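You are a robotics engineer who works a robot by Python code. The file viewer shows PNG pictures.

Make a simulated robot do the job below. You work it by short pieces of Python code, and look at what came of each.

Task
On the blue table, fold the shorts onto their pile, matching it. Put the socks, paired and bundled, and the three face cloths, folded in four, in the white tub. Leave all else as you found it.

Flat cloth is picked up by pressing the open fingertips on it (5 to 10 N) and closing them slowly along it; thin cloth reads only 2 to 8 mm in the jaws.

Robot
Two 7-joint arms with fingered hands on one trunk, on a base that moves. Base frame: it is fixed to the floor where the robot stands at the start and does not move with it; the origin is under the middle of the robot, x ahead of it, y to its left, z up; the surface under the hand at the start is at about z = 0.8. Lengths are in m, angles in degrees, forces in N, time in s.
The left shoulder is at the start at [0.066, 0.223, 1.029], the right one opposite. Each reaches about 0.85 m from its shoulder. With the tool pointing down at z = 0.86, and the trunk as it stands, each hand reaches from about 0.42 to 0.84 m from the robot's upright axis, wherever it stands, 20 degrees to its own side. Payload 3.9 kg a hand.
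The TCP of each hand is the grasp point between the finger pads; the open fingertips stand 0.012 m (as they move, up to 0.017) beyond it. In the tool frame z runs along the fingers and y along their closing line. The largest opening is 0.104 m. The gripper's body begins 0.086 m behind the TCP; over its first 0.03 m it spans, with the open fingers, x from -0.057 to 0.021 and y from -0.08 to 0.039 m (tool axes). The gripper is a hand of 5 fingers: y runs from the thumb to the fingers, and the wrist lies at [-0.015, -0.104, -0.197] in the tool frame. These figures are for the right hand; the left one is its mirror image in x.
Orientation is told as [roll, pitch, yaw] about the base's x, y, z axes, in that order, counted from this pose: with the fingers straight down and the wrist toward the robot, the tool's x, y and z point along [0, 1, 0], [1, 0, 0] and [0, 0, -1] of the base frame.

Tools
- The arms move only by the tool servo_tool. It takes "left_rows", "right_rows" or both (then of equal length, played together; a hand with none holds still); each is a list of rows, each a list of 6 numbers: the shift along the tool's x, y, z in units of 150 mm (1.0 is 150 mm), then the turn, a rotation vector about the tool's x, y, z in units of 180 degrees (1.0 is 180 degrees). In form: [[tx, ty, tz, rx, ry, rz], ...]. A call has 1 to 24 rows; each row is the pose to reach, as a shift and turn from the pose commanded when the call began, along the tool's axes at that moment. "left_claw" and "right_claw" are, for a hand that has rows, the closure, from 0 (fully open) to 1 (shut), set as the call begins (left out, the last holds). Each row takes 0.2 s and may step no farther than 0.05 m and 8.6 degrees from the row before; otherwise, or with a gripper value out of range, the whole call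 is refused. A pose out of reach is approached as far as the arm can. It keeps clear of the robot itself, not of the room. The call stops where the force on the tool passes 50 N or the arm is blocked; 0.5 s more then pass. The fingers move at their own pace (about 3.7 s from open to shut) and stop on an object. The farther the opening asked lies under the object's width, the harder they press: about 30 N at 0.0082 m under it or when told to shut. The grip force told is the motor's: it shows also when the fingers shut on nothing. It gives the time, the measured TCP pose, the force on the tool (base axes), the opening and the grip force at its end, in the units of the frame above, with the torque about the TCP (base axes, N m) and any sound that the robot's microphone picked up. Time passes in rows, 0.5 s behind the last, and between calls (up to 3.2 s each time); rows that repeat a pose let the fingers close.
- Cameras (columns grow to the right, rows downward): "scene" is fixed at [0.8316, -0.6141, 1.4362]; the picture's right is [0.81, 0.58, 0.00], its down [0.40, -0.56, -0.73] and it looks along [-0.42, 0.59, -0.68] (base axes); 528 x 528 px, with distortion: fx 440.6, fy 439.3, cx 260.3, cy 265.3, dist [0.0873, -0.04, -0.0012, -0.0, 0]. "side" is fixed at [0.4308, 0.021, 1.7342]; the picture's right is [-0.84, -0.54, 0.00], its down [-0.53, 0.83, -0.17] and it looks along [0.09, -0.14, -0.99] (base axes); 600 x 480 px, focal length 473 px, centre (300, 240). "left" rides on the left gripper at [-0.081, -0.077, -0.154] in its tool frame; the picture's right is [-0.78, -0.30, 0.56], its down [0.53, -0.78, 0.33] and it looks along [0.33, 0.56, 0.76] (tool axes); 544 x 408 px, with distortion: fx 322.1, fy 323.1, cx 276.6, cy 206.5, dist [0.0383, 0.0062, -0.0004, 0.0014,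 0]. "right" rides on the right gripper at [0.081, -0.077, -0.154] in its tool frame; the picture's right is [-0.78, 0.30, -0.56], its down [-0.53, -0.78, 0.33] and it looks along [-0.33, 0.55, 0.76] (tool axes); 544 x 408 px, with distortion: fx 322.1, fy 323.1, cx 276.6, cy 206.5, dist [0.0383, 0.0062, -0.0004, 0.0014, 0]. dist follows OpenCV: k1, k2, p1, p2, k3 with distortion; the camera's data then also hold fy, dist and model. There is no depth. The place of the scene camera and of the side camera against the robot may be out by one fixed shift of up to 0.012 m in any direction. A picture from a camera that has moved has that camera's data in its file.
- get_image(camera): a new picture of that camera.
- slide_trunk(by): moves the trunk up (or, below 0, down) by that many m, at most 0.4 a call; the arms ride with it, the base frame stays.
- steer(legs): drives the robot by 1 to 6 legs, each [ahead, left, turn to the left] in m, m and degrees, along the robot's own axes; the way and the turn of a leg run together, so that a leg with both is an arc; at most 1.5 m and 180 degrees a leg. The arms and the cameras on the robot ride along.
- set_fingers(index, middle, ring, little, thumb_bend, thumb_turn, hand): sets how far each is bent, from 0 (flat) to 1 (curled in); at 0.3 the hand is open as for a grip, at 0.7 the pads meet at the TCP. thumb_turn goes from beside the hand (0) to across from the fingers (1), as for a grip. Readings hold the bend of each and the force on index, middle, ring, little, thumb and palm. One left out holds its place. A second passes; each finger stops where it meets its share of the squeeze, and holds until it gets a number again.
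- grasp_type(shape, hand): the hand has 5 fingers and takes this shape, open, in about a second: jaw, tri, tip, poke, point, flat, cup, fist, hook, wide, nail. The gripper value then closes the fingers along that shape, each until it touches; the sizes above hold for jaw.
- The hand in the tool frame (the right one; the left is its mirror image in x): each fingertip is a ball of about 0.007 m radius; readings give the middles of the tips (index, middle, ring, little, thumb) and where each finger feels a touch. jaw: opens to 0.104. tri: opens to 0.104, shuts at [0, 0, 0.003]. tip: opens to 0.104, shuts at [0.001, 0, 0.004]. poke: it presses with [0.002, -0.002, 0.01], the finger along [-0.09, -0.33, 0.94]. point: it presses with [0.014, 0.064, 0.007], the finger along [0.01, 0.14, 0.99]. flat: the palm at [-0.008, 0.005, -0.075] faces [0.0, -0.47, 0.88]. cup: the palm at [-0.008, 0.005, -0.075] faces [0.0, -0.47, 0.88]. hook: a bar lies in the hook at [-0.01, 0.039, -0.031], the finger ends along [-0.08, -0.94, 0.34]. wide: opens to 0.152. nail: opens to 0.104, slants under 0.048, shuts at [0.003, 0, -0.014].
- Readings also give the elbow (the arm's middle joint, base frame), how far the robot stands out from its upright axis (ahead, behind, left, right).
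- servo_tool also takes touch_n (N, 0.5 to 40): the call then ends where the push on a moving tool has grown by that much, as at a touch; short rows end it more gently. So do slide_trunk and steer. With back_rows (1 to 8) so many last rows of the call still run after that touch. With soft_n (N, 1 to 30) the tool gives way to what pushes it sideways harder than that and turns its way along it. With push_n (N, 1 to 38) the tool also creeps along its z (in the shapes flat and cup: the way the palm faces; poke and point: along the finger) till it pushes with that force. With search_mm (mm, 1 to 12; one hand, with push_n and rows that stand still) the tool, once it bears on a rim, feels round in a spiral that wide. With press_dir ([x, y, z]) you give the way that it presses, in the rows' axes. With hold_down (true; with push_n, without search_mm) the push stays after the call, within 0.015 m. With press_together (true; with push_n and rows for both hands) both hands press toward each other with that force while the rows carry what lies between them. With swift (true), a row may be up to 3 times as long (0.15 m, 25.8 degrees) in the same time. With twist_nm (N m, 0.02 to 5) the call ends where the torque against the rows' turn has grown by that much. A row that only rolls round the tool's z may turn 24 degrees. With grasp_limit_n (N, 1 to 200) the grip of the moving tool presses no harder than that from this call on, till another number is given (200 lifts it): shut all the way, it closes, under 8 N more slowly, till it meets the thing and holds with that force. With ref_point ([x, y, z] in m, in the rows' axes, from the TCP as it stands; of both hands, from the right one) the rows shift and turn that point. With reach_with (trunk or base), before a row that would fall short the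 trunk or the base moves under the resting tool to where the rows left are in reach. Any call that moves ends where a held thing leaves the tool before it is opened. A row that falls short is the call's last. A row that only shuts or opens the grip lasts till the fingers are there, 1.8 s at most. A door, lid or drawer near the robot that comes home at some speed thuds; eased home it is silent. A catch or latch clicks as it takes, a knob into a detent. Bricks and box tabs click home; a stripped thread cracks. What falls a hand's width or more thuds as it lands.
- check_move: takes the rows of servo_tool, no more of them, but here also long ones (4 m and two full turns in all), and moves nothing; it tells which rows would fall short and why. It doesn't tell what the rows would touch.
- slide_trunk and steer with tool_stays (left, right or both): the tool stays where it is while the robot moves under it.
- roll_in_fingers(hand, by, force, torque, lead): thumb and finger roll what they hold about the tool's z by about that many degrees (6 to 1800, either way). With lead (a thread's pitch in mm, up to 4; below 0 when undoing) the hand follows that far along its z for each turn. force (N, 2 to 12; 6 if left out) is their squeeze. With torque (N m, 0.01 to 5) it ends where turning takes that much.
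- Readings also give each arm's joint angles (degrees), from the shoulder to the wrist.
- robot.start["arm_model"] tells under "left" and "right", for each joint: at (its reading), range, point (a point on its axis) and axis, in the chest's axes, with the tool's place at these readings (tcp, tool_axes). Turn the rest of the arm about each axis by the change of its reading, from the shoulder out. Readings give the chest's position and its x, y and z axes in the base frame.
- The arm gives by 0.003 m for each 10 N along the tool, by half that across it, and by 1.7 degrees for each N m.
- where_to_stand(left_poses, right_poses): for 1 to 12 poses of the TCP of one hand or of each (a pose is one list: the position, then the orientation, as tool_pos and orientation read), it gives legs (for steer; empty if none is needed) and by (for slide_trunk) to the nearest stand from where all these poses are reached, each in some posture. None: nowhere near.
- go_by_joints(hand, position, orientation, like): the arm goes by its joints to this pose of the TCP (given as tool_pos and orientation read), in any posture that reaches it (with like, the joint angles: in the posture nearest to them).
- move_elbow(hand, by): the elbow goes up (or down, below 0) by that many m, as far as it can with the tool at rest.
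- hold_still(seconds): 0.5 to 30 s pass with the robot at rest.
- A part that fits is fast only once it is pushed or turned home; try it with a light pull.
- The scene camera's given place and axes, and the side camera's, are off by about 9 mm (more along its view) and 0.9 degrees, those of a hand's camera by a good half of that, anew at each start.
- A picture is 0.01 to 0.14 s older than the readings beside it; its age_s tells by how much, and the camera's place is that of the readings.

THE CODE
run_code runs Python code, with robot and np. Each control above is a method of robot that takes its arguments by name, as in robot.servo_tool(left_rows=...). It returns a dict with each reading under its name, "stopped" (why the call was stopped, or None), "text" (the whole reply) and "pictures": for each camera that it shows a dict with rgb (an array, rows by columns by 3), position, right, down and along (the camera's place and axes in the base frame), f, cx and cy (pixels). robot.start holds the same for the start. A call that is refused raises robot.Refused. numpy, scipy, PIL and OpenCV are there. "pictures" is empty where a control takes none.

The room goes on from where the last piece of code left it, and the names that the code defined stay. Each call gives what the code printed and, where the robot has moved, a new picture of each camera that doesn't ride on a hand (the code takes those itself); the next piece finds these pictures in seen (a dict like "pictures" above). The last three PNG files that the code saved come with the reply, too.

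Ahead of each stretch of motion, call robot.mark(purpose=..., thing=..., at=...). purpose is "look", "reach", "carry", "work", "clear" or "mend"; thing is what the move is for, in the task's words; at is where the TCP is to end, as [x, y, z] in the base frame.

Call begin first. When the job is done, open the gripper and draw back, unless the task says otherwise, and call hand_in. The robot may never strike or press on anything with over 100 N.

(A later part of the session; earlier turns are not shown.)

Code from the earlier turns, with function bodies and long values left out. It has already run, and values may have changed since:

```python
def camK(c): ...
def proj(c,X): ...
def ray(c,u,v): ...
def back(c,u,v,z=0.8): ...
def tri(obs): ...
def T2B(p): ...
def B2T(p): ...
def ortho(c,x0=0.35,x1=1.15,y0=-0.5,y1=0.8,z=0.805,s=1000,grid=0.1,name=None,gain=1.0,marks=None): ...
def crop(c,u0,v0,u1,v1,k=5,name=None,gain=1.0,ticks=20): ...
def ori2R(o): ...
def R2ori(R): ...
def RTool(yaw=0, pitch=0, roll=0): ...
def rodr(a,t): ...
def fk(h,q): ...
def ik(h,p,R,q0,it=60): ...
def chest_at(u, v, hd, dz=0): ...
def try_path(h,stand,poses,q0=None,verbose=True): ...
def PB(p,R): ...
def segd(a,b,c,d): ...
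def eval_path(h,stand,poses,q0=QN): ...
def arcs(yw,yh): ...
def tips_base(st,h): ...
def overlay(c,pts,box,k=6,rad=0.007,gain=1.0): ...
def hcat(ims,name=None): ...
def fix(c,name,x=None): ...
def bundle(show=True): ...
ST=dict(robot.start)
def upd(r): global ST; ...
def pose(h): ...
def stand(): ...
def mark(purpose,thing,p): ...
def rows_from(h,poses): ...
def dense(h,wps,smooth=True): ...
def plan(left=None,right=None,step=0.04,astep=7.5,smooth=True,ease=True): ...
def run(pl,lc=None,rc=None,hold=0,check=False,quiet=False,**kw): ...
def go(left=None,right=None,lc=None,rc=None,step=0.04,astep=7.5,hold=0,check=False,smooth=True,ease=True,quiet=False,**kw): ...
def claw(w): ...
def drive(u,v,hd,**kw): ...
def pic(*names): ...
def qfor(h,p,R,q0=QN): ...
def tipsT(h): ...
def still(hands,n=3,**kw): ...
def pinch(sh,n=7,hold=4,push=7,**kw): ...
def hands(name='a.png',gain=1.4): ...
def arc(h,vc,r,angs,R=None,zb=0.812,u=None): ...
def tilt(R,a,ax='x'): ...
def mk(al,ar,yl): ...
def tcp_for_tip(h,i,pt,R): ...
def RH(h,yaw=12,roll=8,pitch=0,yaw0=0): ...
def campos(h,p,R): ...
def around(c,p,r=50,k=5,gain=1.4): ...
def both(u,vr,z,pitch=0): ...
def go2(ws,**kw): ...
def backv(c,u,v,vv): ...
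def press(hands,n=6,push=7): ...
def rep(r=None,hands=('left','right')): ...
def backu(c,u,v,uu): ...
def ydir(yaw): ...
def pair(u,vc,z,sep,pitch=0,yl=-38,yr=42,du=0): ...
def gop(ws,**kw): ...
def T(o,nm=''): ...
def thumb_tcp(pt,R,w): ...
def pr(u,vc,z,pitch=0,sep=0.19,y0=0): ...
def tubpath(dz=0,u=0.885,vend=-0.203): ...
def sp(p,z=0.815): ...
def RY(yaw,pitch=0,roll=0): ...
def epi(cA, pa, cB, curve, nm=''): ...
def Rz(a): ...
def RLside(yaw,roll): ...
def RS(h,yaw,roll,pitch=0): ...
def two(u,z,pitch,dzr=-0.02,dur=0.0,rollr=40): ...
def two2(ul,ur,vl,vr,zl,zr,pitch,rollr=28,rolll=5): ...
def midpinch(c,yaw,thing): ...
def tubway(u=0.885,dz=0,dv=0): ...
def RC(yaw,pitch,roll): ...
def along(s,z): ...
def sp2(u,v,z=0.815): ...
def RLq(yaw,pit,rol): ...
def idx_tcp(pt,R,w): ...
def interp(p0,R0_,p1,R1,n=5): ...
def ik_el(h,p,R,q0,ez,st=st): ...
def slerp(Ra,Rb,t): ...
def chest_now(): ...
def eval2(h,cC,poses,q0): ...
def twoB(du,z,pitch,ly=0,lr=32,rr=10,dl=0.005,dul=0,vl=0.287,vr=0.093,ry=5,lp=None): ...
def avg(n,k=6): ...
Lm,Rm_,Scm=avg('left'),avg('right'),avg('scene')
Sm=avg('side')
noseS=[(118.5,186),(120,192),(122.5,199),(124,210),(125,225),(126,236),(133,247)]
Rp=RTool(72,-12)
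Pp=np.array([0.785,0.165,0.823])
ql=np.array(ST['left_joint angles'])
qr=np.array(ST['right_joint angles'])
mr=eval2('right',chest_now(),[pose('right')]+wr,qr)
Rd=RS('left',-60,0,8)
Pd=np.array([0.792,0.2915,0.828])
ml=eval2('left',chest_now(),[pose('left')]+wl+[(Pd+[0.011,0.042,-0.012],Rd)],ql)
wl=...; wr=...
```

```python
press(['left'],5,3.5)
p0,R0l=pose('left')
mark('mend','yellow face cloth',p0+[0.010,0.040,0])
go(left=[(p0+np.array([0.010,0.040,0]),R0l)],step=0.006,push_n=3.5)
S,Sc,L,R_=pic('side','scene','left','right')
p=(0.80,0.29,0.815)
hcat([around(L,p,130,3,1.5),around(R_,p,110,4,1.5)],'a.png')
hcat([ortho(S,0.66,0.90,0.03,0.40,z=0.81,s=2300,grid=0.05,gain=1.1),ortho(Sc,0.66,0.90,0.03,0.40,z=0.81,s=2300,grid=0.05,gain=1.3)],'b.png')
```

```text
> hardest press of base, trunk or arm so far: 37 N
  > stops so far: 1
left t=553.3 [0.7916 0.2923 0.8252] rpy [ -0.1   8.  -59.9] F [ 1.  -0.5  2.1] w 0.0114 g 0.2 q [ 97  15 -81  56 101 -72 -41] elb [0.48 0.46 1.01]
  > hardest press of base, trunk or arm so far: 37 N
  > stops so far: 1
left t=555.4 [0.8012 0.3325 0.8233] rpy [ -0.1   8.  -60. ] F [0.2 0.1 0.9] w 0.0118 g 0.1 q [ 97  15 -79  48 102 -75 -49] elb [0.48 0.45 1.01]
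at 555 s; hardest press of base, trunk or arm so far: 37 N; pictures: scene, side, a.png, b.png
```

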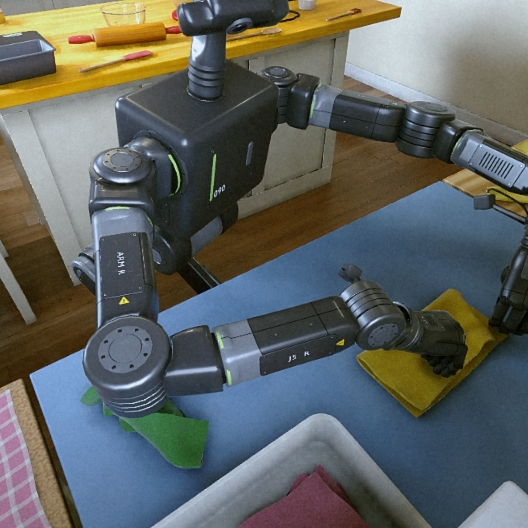

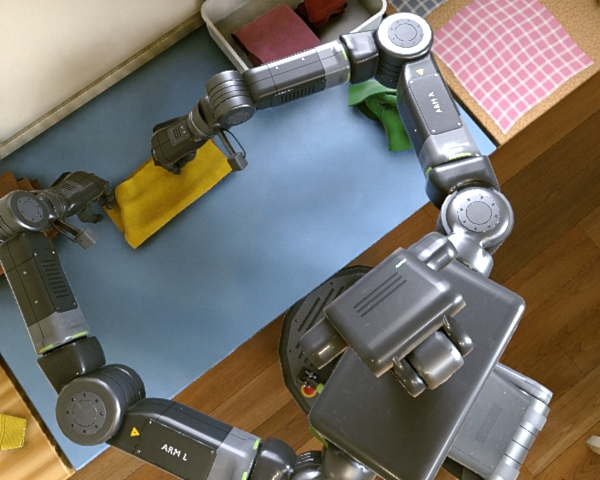

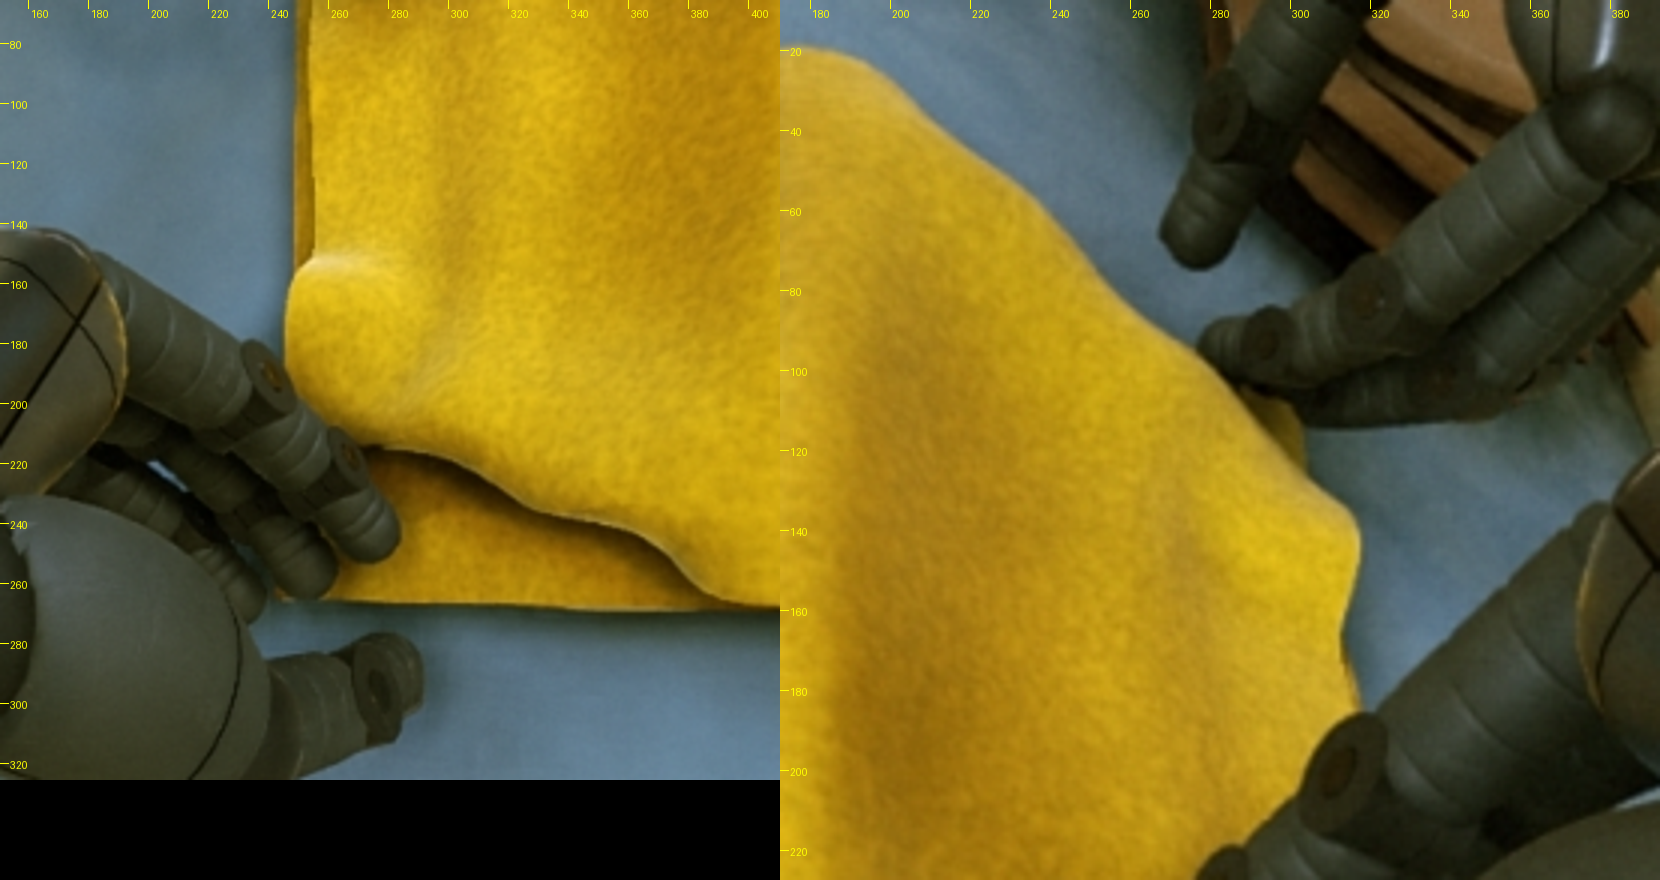

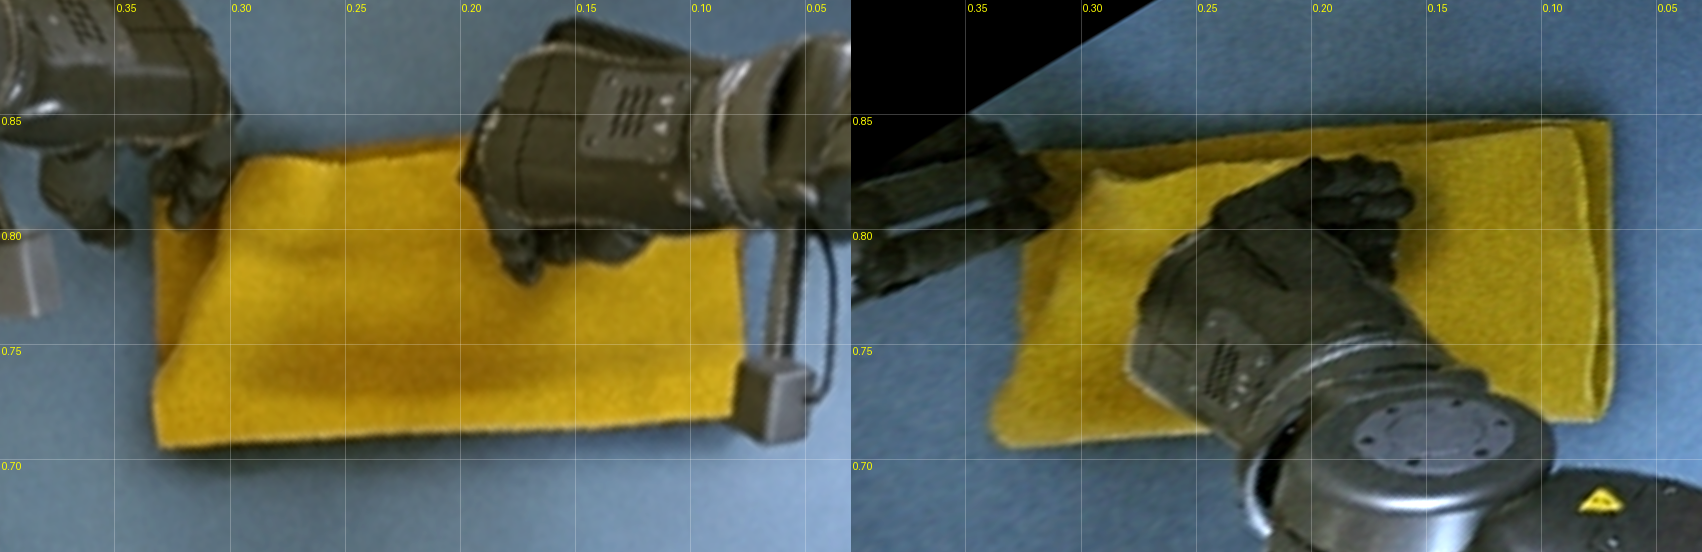

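```python
mark('mend','yellow face cloth',(0.80,0.325,0.868))
go(left=[((0.80,0.335,0.85),Rd),((0.80,0.33,0.872),RS('left',-60,0,0))],lc=claw(0.035),step=0.015)
S,Sc,L,R_=avg('side',3),avg('scene',3),avg('left',3),avg('right',3)
p=(0.805,0.29,0.815)
hcat([around(L,p,90,5,1.5),around(R_,p,75,6,1.6)],'a.png')
hcat([around(S,p,40,10,1.25),around(Sc,p,40,10,1.8)],'b.png')
```

```text
> hardest press of base, trunk or arm so far: 37 N
  > stops so far: 1
left t=557.0 [0.8004 0.3298 0.872 ] rpy [  0.    0.2 -59.9] F [0.  0.  1.1] w 0.0312 g 0.0 q [ 98  18 -73  53 105 -75 -48] elb [0.46 0.47 1.02]
at 557 s; hardest press of base, trunk or arm so far: 37 N; pictures: scene, side, a.png, b.png
```

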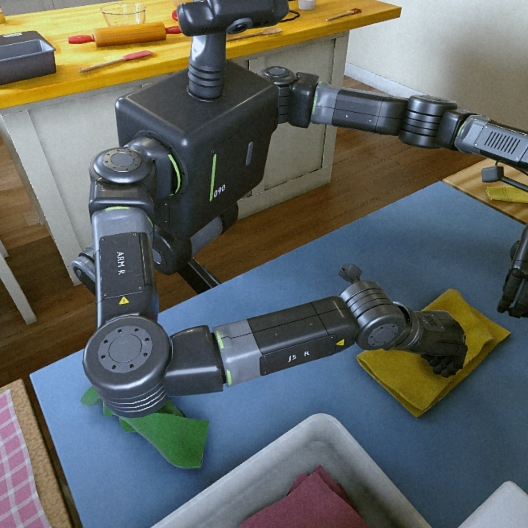

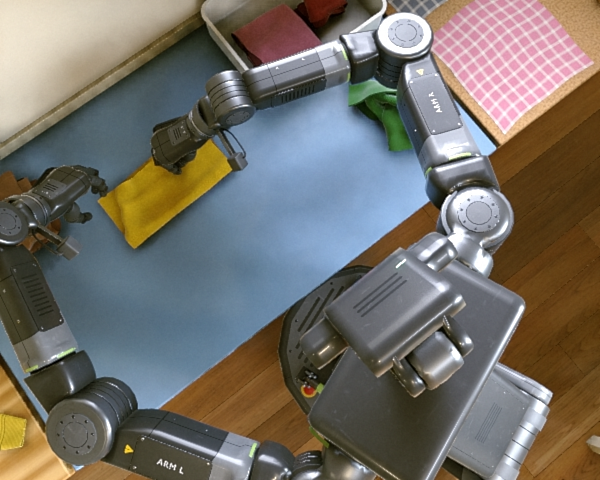

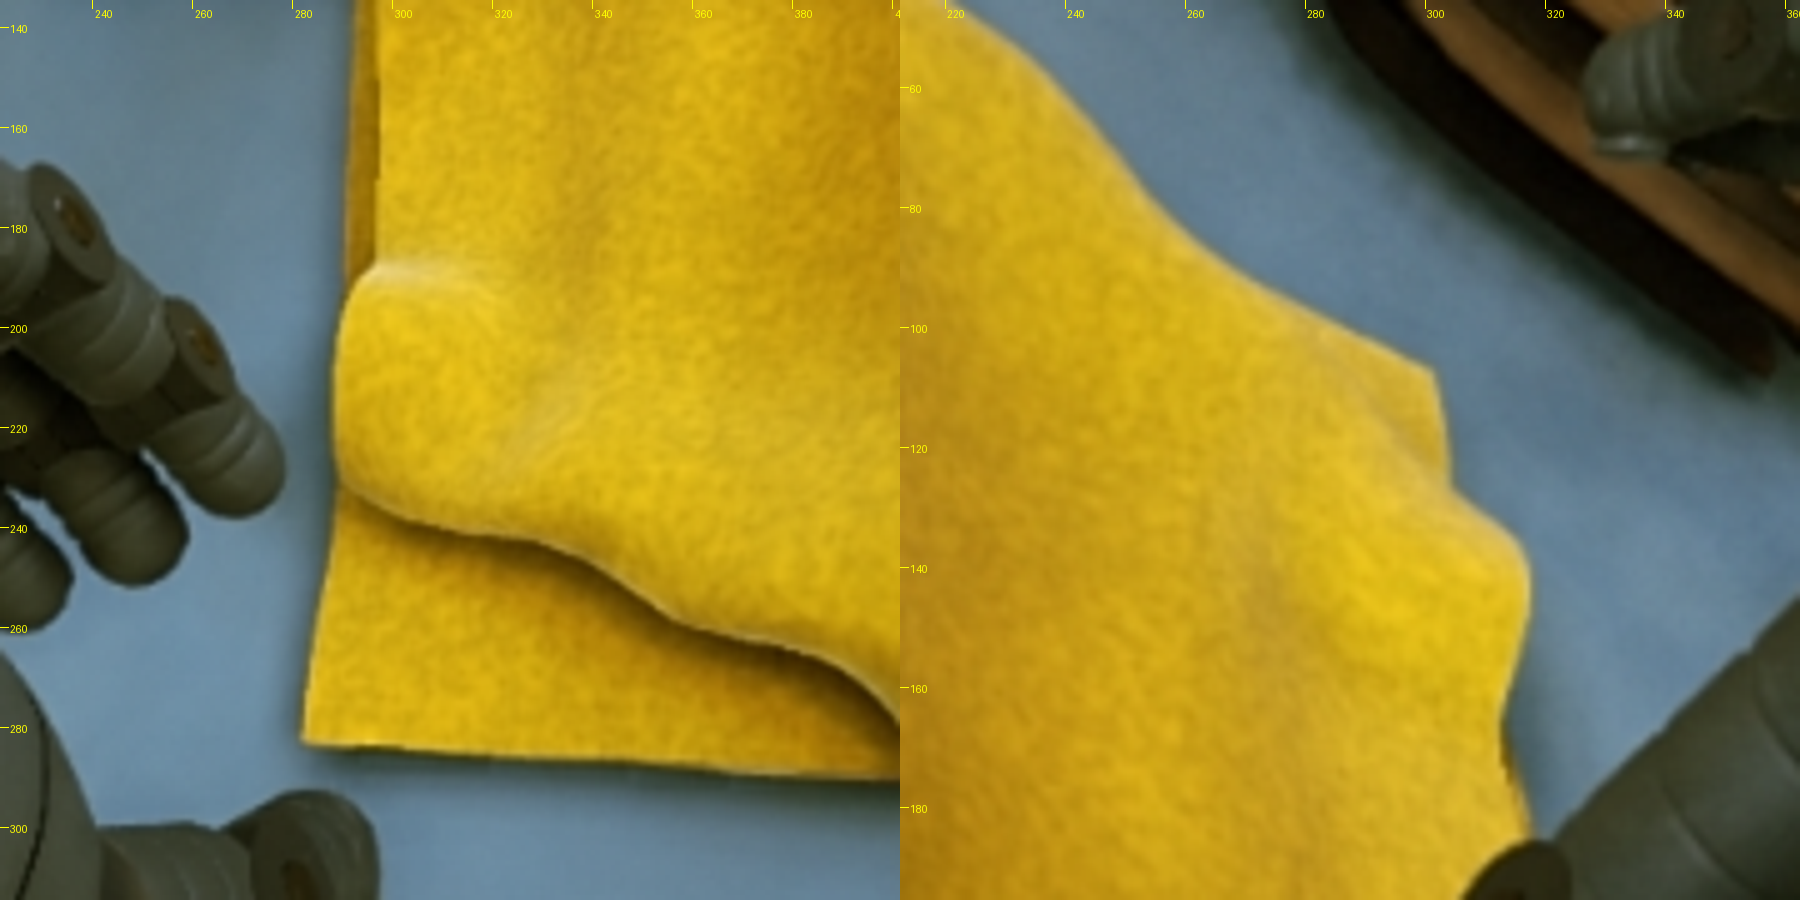

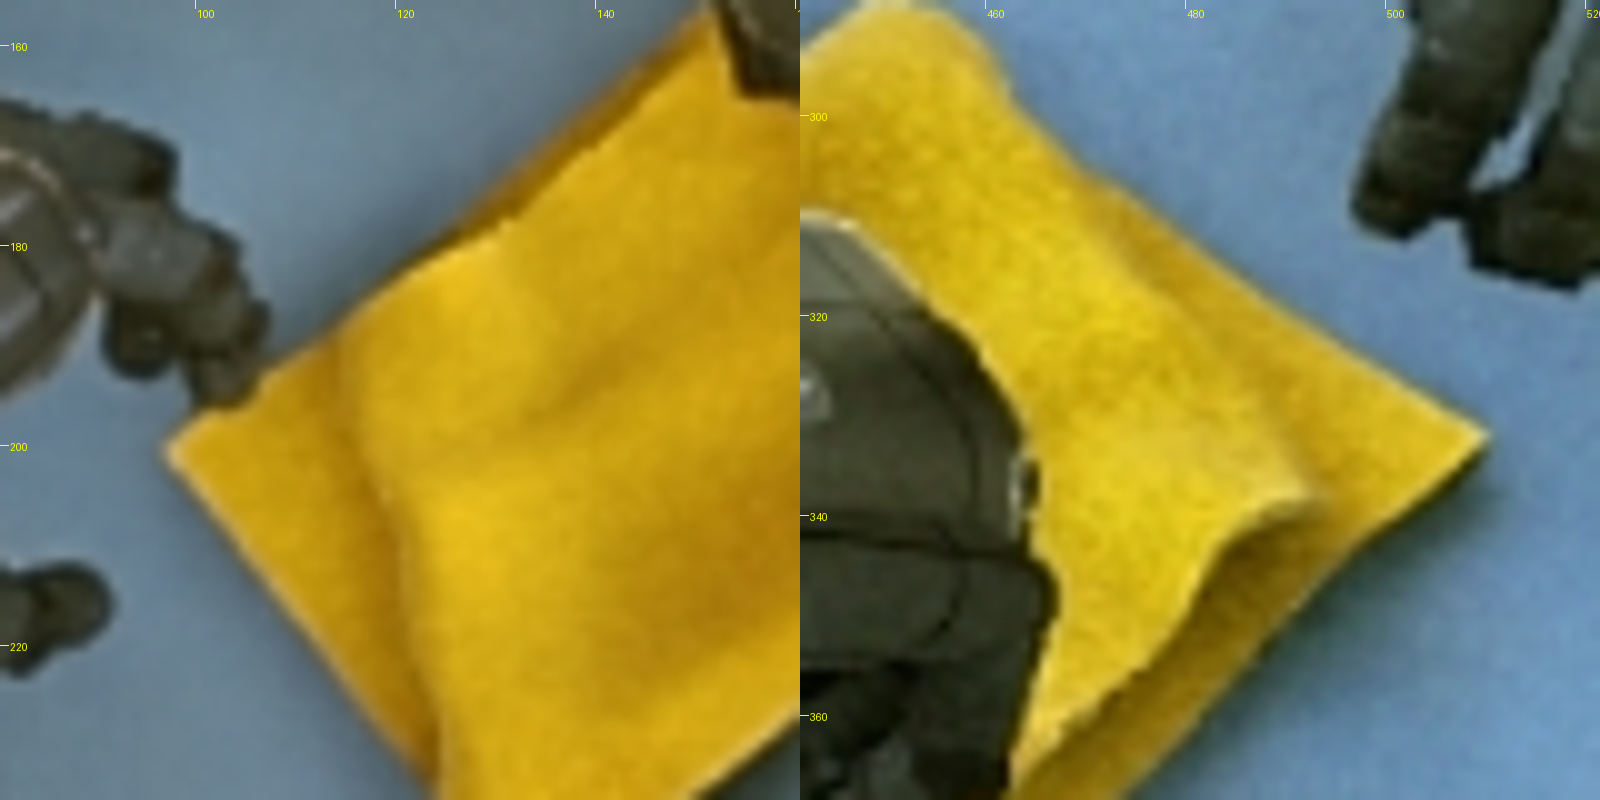

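```python
noseS=[(114.5,190),(116,198),(120,206),(121.5,214),(124,222),(124.5,235)]
noseSc=[(494,338),(487,328),(477,317),(471,308),(463,298)]
for px in [(291,231),(302,238),(316,241),(330,243),(344,250),(358,259),(385,266)]:
    epi(L,px,S,noseS,'noseS %s'%(px,));epi(L,px,Sc,noseSc,'   noseSc')
T([(L,282,283),(S,97,200.5),(Sc,510.5,332),(R_,301.5,107)],'D')
for px in [(296,188),(290,197),(288,212)]:
    epi(L,px,Sc,[(470,359),(477,353),(480,349),(484,342),(491,338),(494,338)],'far %s'%(px,))
```

```text
noseS (291, 231) [0.823 0.294 0.817] err 0.0 [114.6 190.8]
   noseSc [0.826 0.293 0.812] err 0.8 [494. 338.]
noseS (302, 238) [0.814 0.299 0.813] err 0.1 [115.6 196. ]
   noseSc [0.816 0.298 0.81 ] err 0.1 [490.8 333.5]
noseS (316, 241) [0.801 0.302 0.815] err 0.4 [118. 202.]
   noseSc [0.801 0.302 0.814] err 0.1 [485.  325.8]
noseS (330, 243) [0.788 0.304 0.818] err 0.4 [120.2 207.2]
   noseSc [0.788 0.304 0.817] err 0.4 [479.5 319.8]
noseS (344, 250) [0.777 0.309 0.817] err 0.0 [121.3 212.8]
   noseSc [0.778 0.308 0.816] err 0.1 [475.8 315.2]
noseS (358, 259) [0.77  0.313 0.811] err 0.0 [122.8 218. ]
   noseSc [0.768 0.314 0.815] err 0.0 [472.8 310.7]
noseS (385, 266) [0.748 0.32  0.823] err 0.1 [124.2 227.2]
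   noseSc [0.749 0.319 0.819] err 0.1 [465.8 301.5]
D [0.832 0.334 0.806] [[-0.2, 0.4], [0.5, 0.0], [0.5, -0.4], [-0.1, 0.7]]
far (296, 188) [0.825 0.256 0.814] err 0.1 [481.  347.2]
far (290, 197) [0.824 0.267 0.822] err 0.0 [486.4 340.6]
far (288, 212) [0.825 0.28  0.821] err 0.0 [491.2 338. ]
at 557 s; hardest press of base, trunk or arm so far: 37 N; pictures: none, as the robot has not moved
```

```python
Rh=RS('right',18,2,22)
idx=np.array([0.006,0.0175,0.004])
def tcp_for(tip,R,off=idx): return np.array(tip)-R@off
P1=tcp_for((0.8365,0.272,0.826),Rh);print(P1)
qr=np.array(ST['right_joint angles'])
wr=[((0.792,0.175,0.858),RTool(62,-5)),((0.818,0.235,0.872),RS('right',32,1,14)),(P1+[0,0,0.012],Rh),(P1,Rh)]
m,P_,qs=eval2('right',chest_now(),[pose('right')]+wr+[(P1-[0,0,0.014],Rh)],qr);print(m,np.round(qs[-1]),np.round(P_[-1][3],3))
wl=[((0.80,0.36,0.91),RS('left',-55,3,0)),((0.79,0.41,0.95),RS('left',-50,8,0))]
mark('mend','yellow face cloth',P1)
go(left=wl,right=wr,rc=claw(0.021),step=0.028)
print(tipsT('right'))
S,Sc,L,R_=pic('side','scene','left','right')
p=(0.815,0.275,0.815)
hcat([around(L,p,70,6,1.5),around(R_,p,100,4,1.6),around(Sc,p,45,7,1.8)],'a.png')
```

```text
[0.82431415 0.26158887 0.83606794]
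27.736913821797962 [100.   5. -85.  49.  76. -82.  47.] [ 0.659 -0.029  1.028]
Traceback (most recent call last):
  File "code207", line 10, in <module>
    go(left=wl,right=wr,rc=claw(0.021),step=0.028)
    ~~^^^^^^^^^^^^^^^^^^^^^^^^^^^^^^^^^^^^^^^^^^^^
  File "code9", line 61, in go
    return run(plan(left,right,step,astep,smooth,ease),lc,rc,hold,check,quiet,**kw)
               ~~~~^^^^^^^^^^^^^^^^^^^^^^^^^^^^^^^^^^^
  File "code9", line 33, in plan
    assert len(W[h])==n,'same number of waypoints'
           ^^^^^^^^^^^^
AssertionError: same number of waypoints
at 557 s; hardest press of base, trunk or arm so far: 37 N; pictures: none, as the robot has not moved
```

```python
Rl_=RS('left',-50,8,0)
wl=[((0.80,0.36,0.91),RS('left',-55,3,0)),((0.792,0.405,0.945),Rl_),((0.79,0.41,0.95),Rl_),((0.79,0.41,0.95),Rl_)]
mark('mend','yellow face cloth',P1)
go(left=wl,right=wr,rc=claw(0.021),step=0.028)
print(tipsT('right'))
S,Sc,L,R_=pic('side','scene','left','right')
p=(0.815,0.275,0.815)
hcat([around(L,p,70,6,1.5),around(R_,p,100,4,1.6),around(Sc,p,45,4,1.8)],'a.png')
```

```text
> hardest press of base, trunk or arm so far: 37 N
  > stops so far: 1
left t=560.5 [0.7897 0.4092 0.95  ] rpy [ -7.8  -0.2 -50. ] F [ 0.  -0.4  1.2] w 0.0312 g 0.0 q [106  19 -72  36 110 -87 -47] elb [0.46 0.48 1.07]
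right t=560.5 [0.8244 0.2616 0.832 ] rpy [ 1.8 22.2 18.1] F [ 0.4  0.6 -0.5] w 0.0205 g 0.1 q [102   5 -86  50  78 -82  48] elb [ 0.66 -0.03  1.04]
[[0.83645399 0.27274622 0.82126714]
 [0.84079782 0.25563905 0.82180173]
 [0.84851744 0.24055461 0.82512246]
 [0.85876231 0.22797683 0.83411591]
 [0.80586905 0.25596678 0.83676849]]
at 561 s; hardest press of base, trunk or arm so far: 37 N; pictures: scene, side, a.png
```

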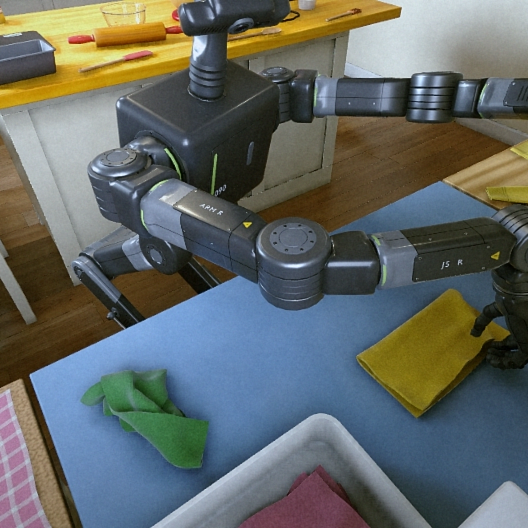

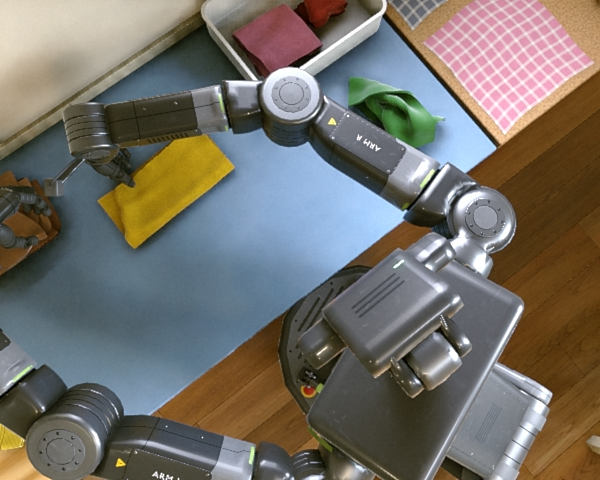

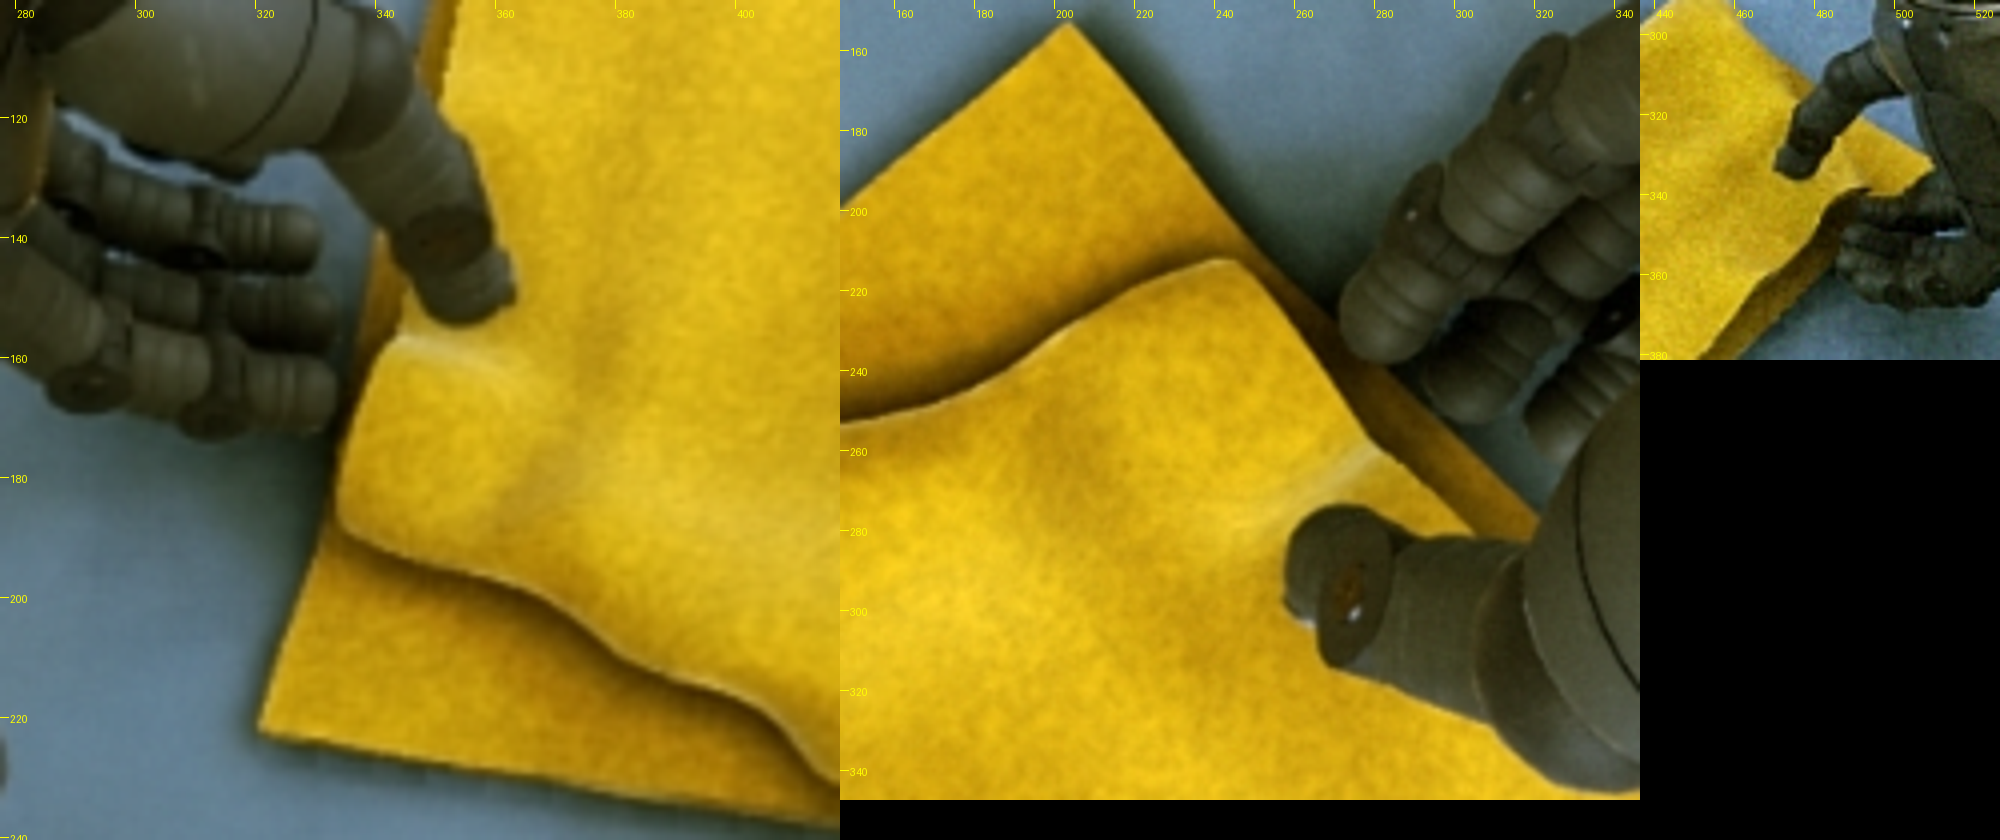

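```python
pa=tcp_for((0.832,0.2725,0.8138),Rh);pb=tcp_for((0.811,0.272,0.8135),Rh)
mark('mend','yellow face cloth',pb)
go(right=[(pa,Rh),(pb,Rh)],step=0.005,touch_n=6)
print(tipsT('right'))
S,Sc,L,R_=pic('side','scene','left','right')
p=(0.805,0.27,0.815)
hcat([around(L,p,70,6,1.5),around(R_,p,100,4,1.6),around(Sc,p,45,4,1.8)],'a.png')
```

```text
> hardest press of base, trunk or arm so far: 37 N
  > stops so far: 1
right t=562.5 [0.7987 0.2611 0.8233] rpy [ 1.8 22.2 18.1] F [ 0.5  0.5 -0.4] w 0.0205 g 0.0 q [101   8 -87  59  77 -83  54] elb [ 0.66 -0.05  1.03]
[[0.81081208 0.27227487 0.81256714]
 [0.8151559  0.25516769 0.81310173]
 [0.82287552 0.24008326 0.81642246]
 [0.83312039 0.22750548 0.82541591]
 [0.78022714 0.25549543 0.82806849]]
at 563 s; hardest press of base, trunk or arm so far: 37 N; pictures: scene, side, a.png
```

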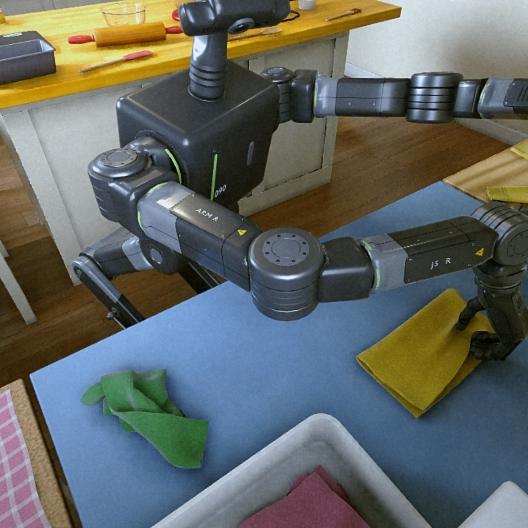

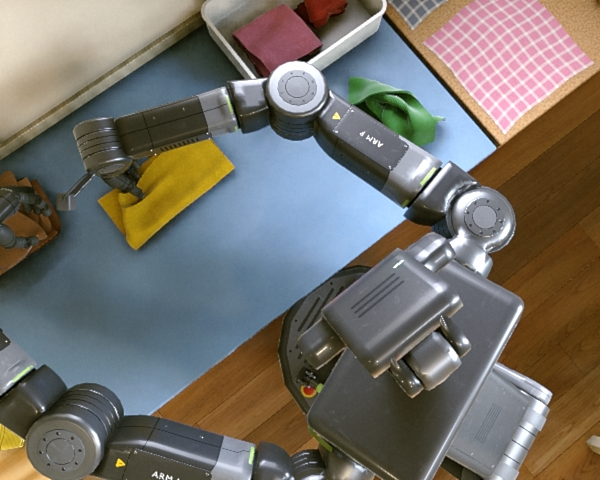

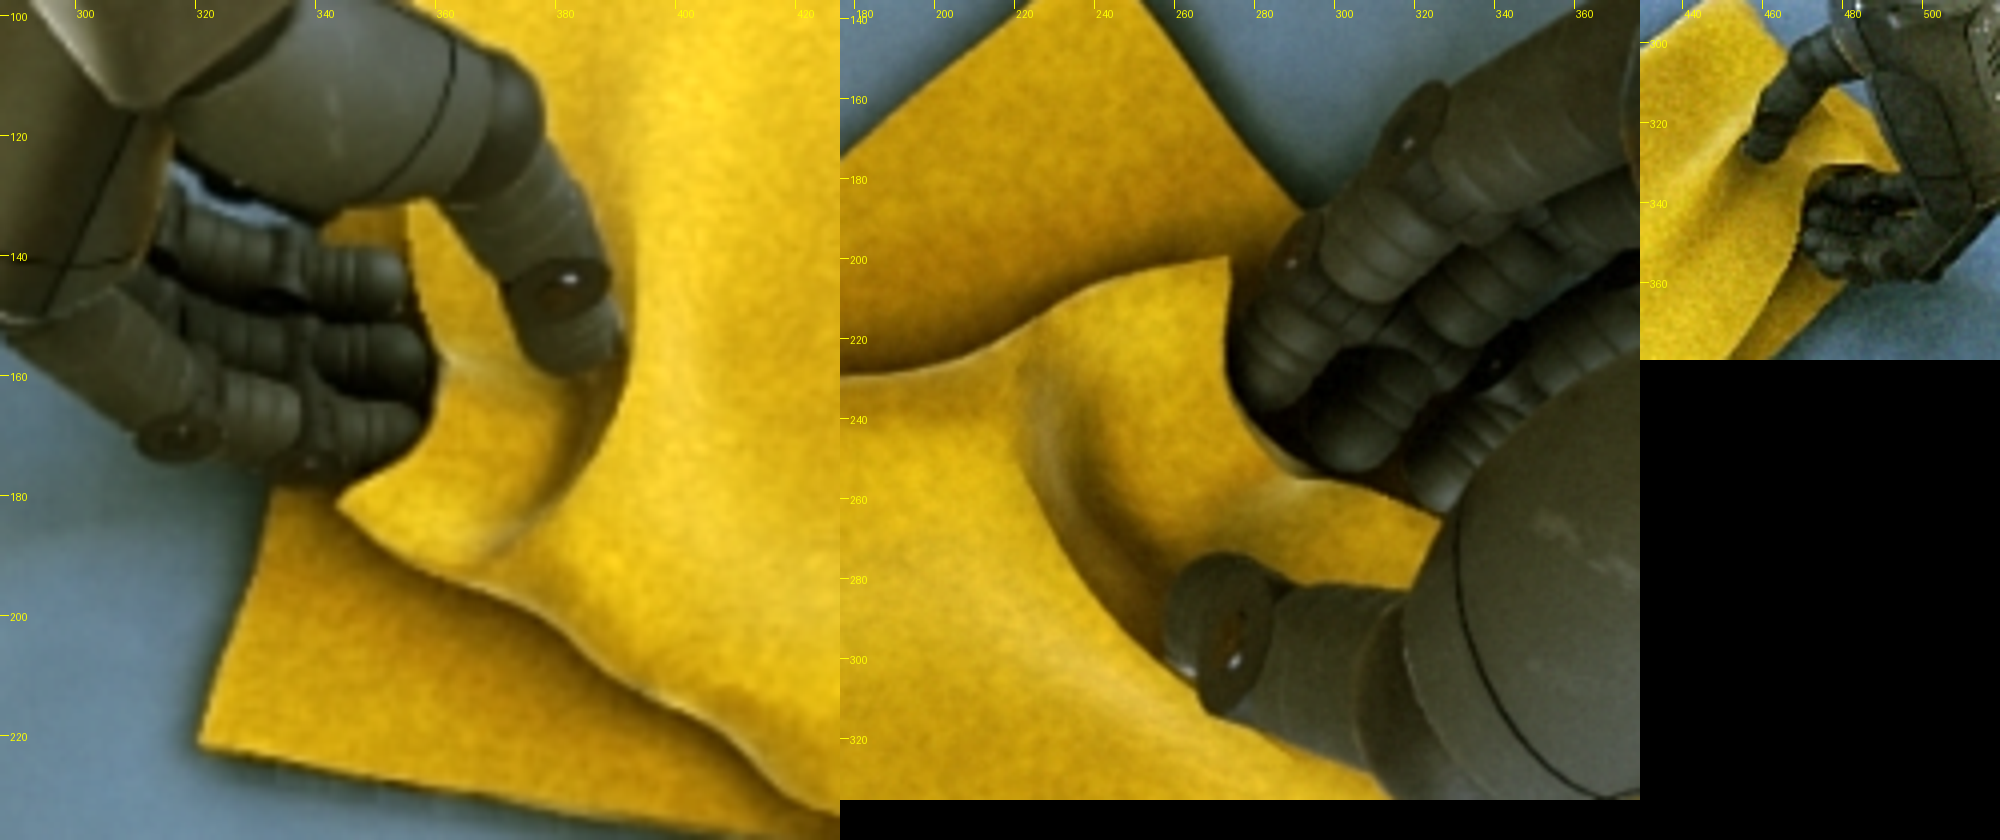

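```python
Rh2=RS('right',16,2,6)
pc=tcp_for((0.809,0.2715,0.8138),Rh2)
mark('mend','yellow face cloth',pc)
go(right=[(pc,Rh2)],step=0.005,astep=4,touch_n=6)
print(tipsT('right'))
pinch({'right':(-0.008,-0.002,0)},n=4,hold=3,push=0)
S,Sc,L,R_=pic('side','scene','left','right')
p=(0.79,0.27,0.815)
hcat([around(L,p,70,6,1.5),around(R_,p,100,4,1.6),around(Sc,p,45,4,1.8)],'a.png')
```

```text
> hardest press of base, trunk or arm so far: 37 N
  > stops so far: 1
right t=564.0 [0.7942 0.261  0.8201] rpy [ 2.1  5.6 15.6] F [ 0.5  0.8 -0.2] w 0.0205 g 0.0 q [102  15 -92  80  62 -76  74] elb [ 0.67 -0.08  1.04]
[[0.80911687 0.27228496 0.81412209]
 [0.8126022  0.25497439 0.81420383]
 [0.81863376 0.23926011 0.81805632]
 [0.82561883 0.22543615 0.82826157]
 [0.77493874 0.25604106 0.8191491 ]]
  > hardest press of base, trunk or arm so far: 37 N
  > stops so far: 1
right t=565.9 [0.7862 0.2587 0.8207] rpy [ 2.1  5.7 15.6] F [0.1 0.5 2.1] w 0.0 g 30.2 q [102  15 -92  82  61 -77  76] elb [ 0.67 -0.09  1.04]
at 566 s; hardest press of base, trunk or arm so far: 37 N; pictures: scene, side, a.png
```

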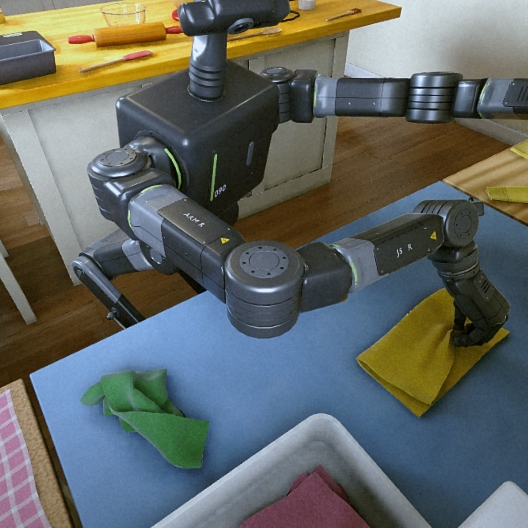

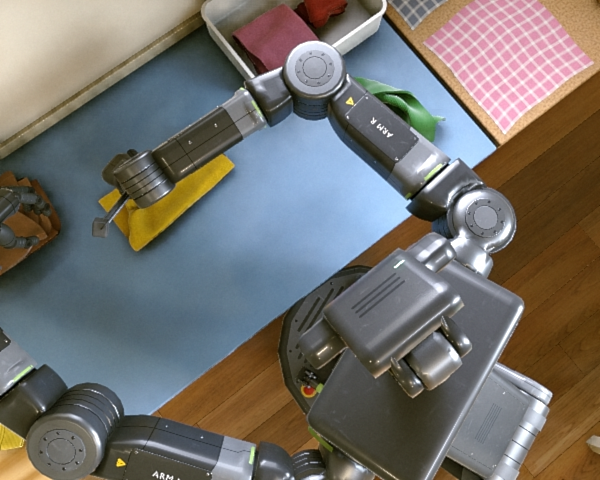

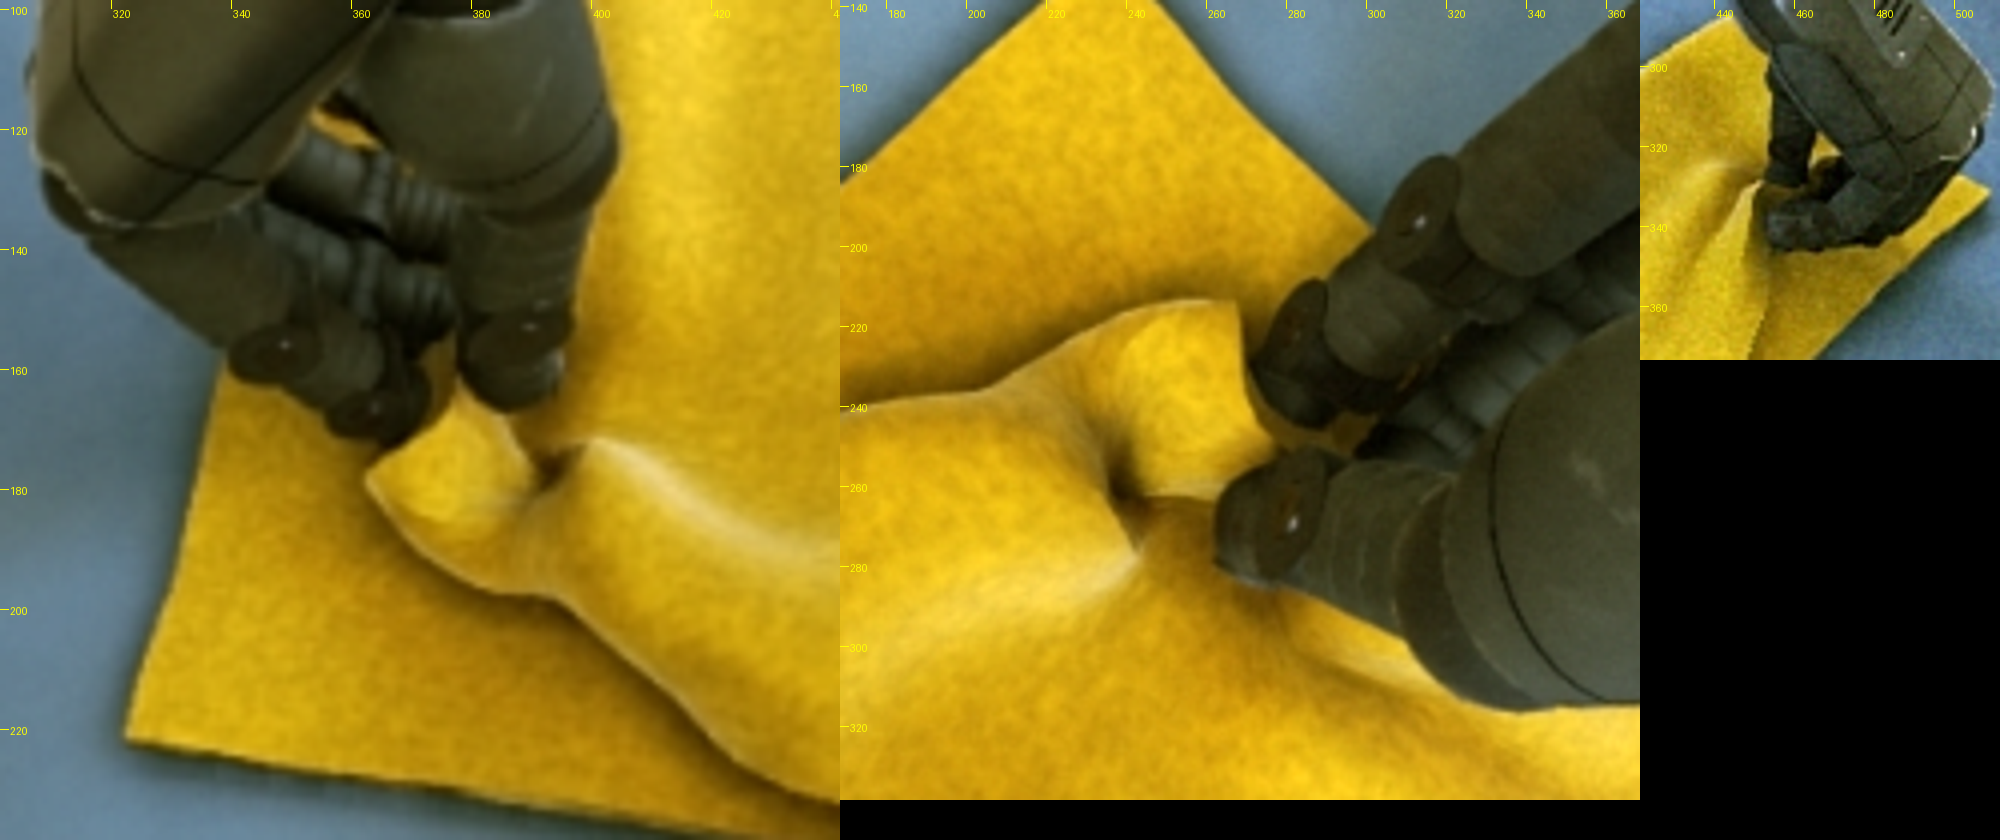

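```python
p0,R0r=pose('right')
mark('mend','yellow face cloth',(0.792,0.262,0.878))
go(right=[((0.790,0.26,0.85),R0r),((0.792,0.262,0.878),RS('right',12,10,12))],step=0.01,astep=4)
S,Sc,L,R_=pic('side','scene','left','right')
p=(0.79,0.28,0.84)
hcat([around(L,p,100,4,1.5),around(R_,p,140,3,1.6),around(Sc,p,45,4,1.8)],'a.png')
```

```text
> hardest press of base, trunk or arm so far: 37 N
  > stops so far: 1
right t=567.7 [0.7919 0.2624 0.8771] rpy [ 9.8 12.  12. ] F [ 0.7  1.1 -0.4] w 0.0 g 29.4 q [105  16 -85  77  71 -80  74] elb [ 0.67 -0.09  1.05]
at 568 s; hardest press of base, trunk or arm so far: 37 N; pictures: scene, side, a.png
```

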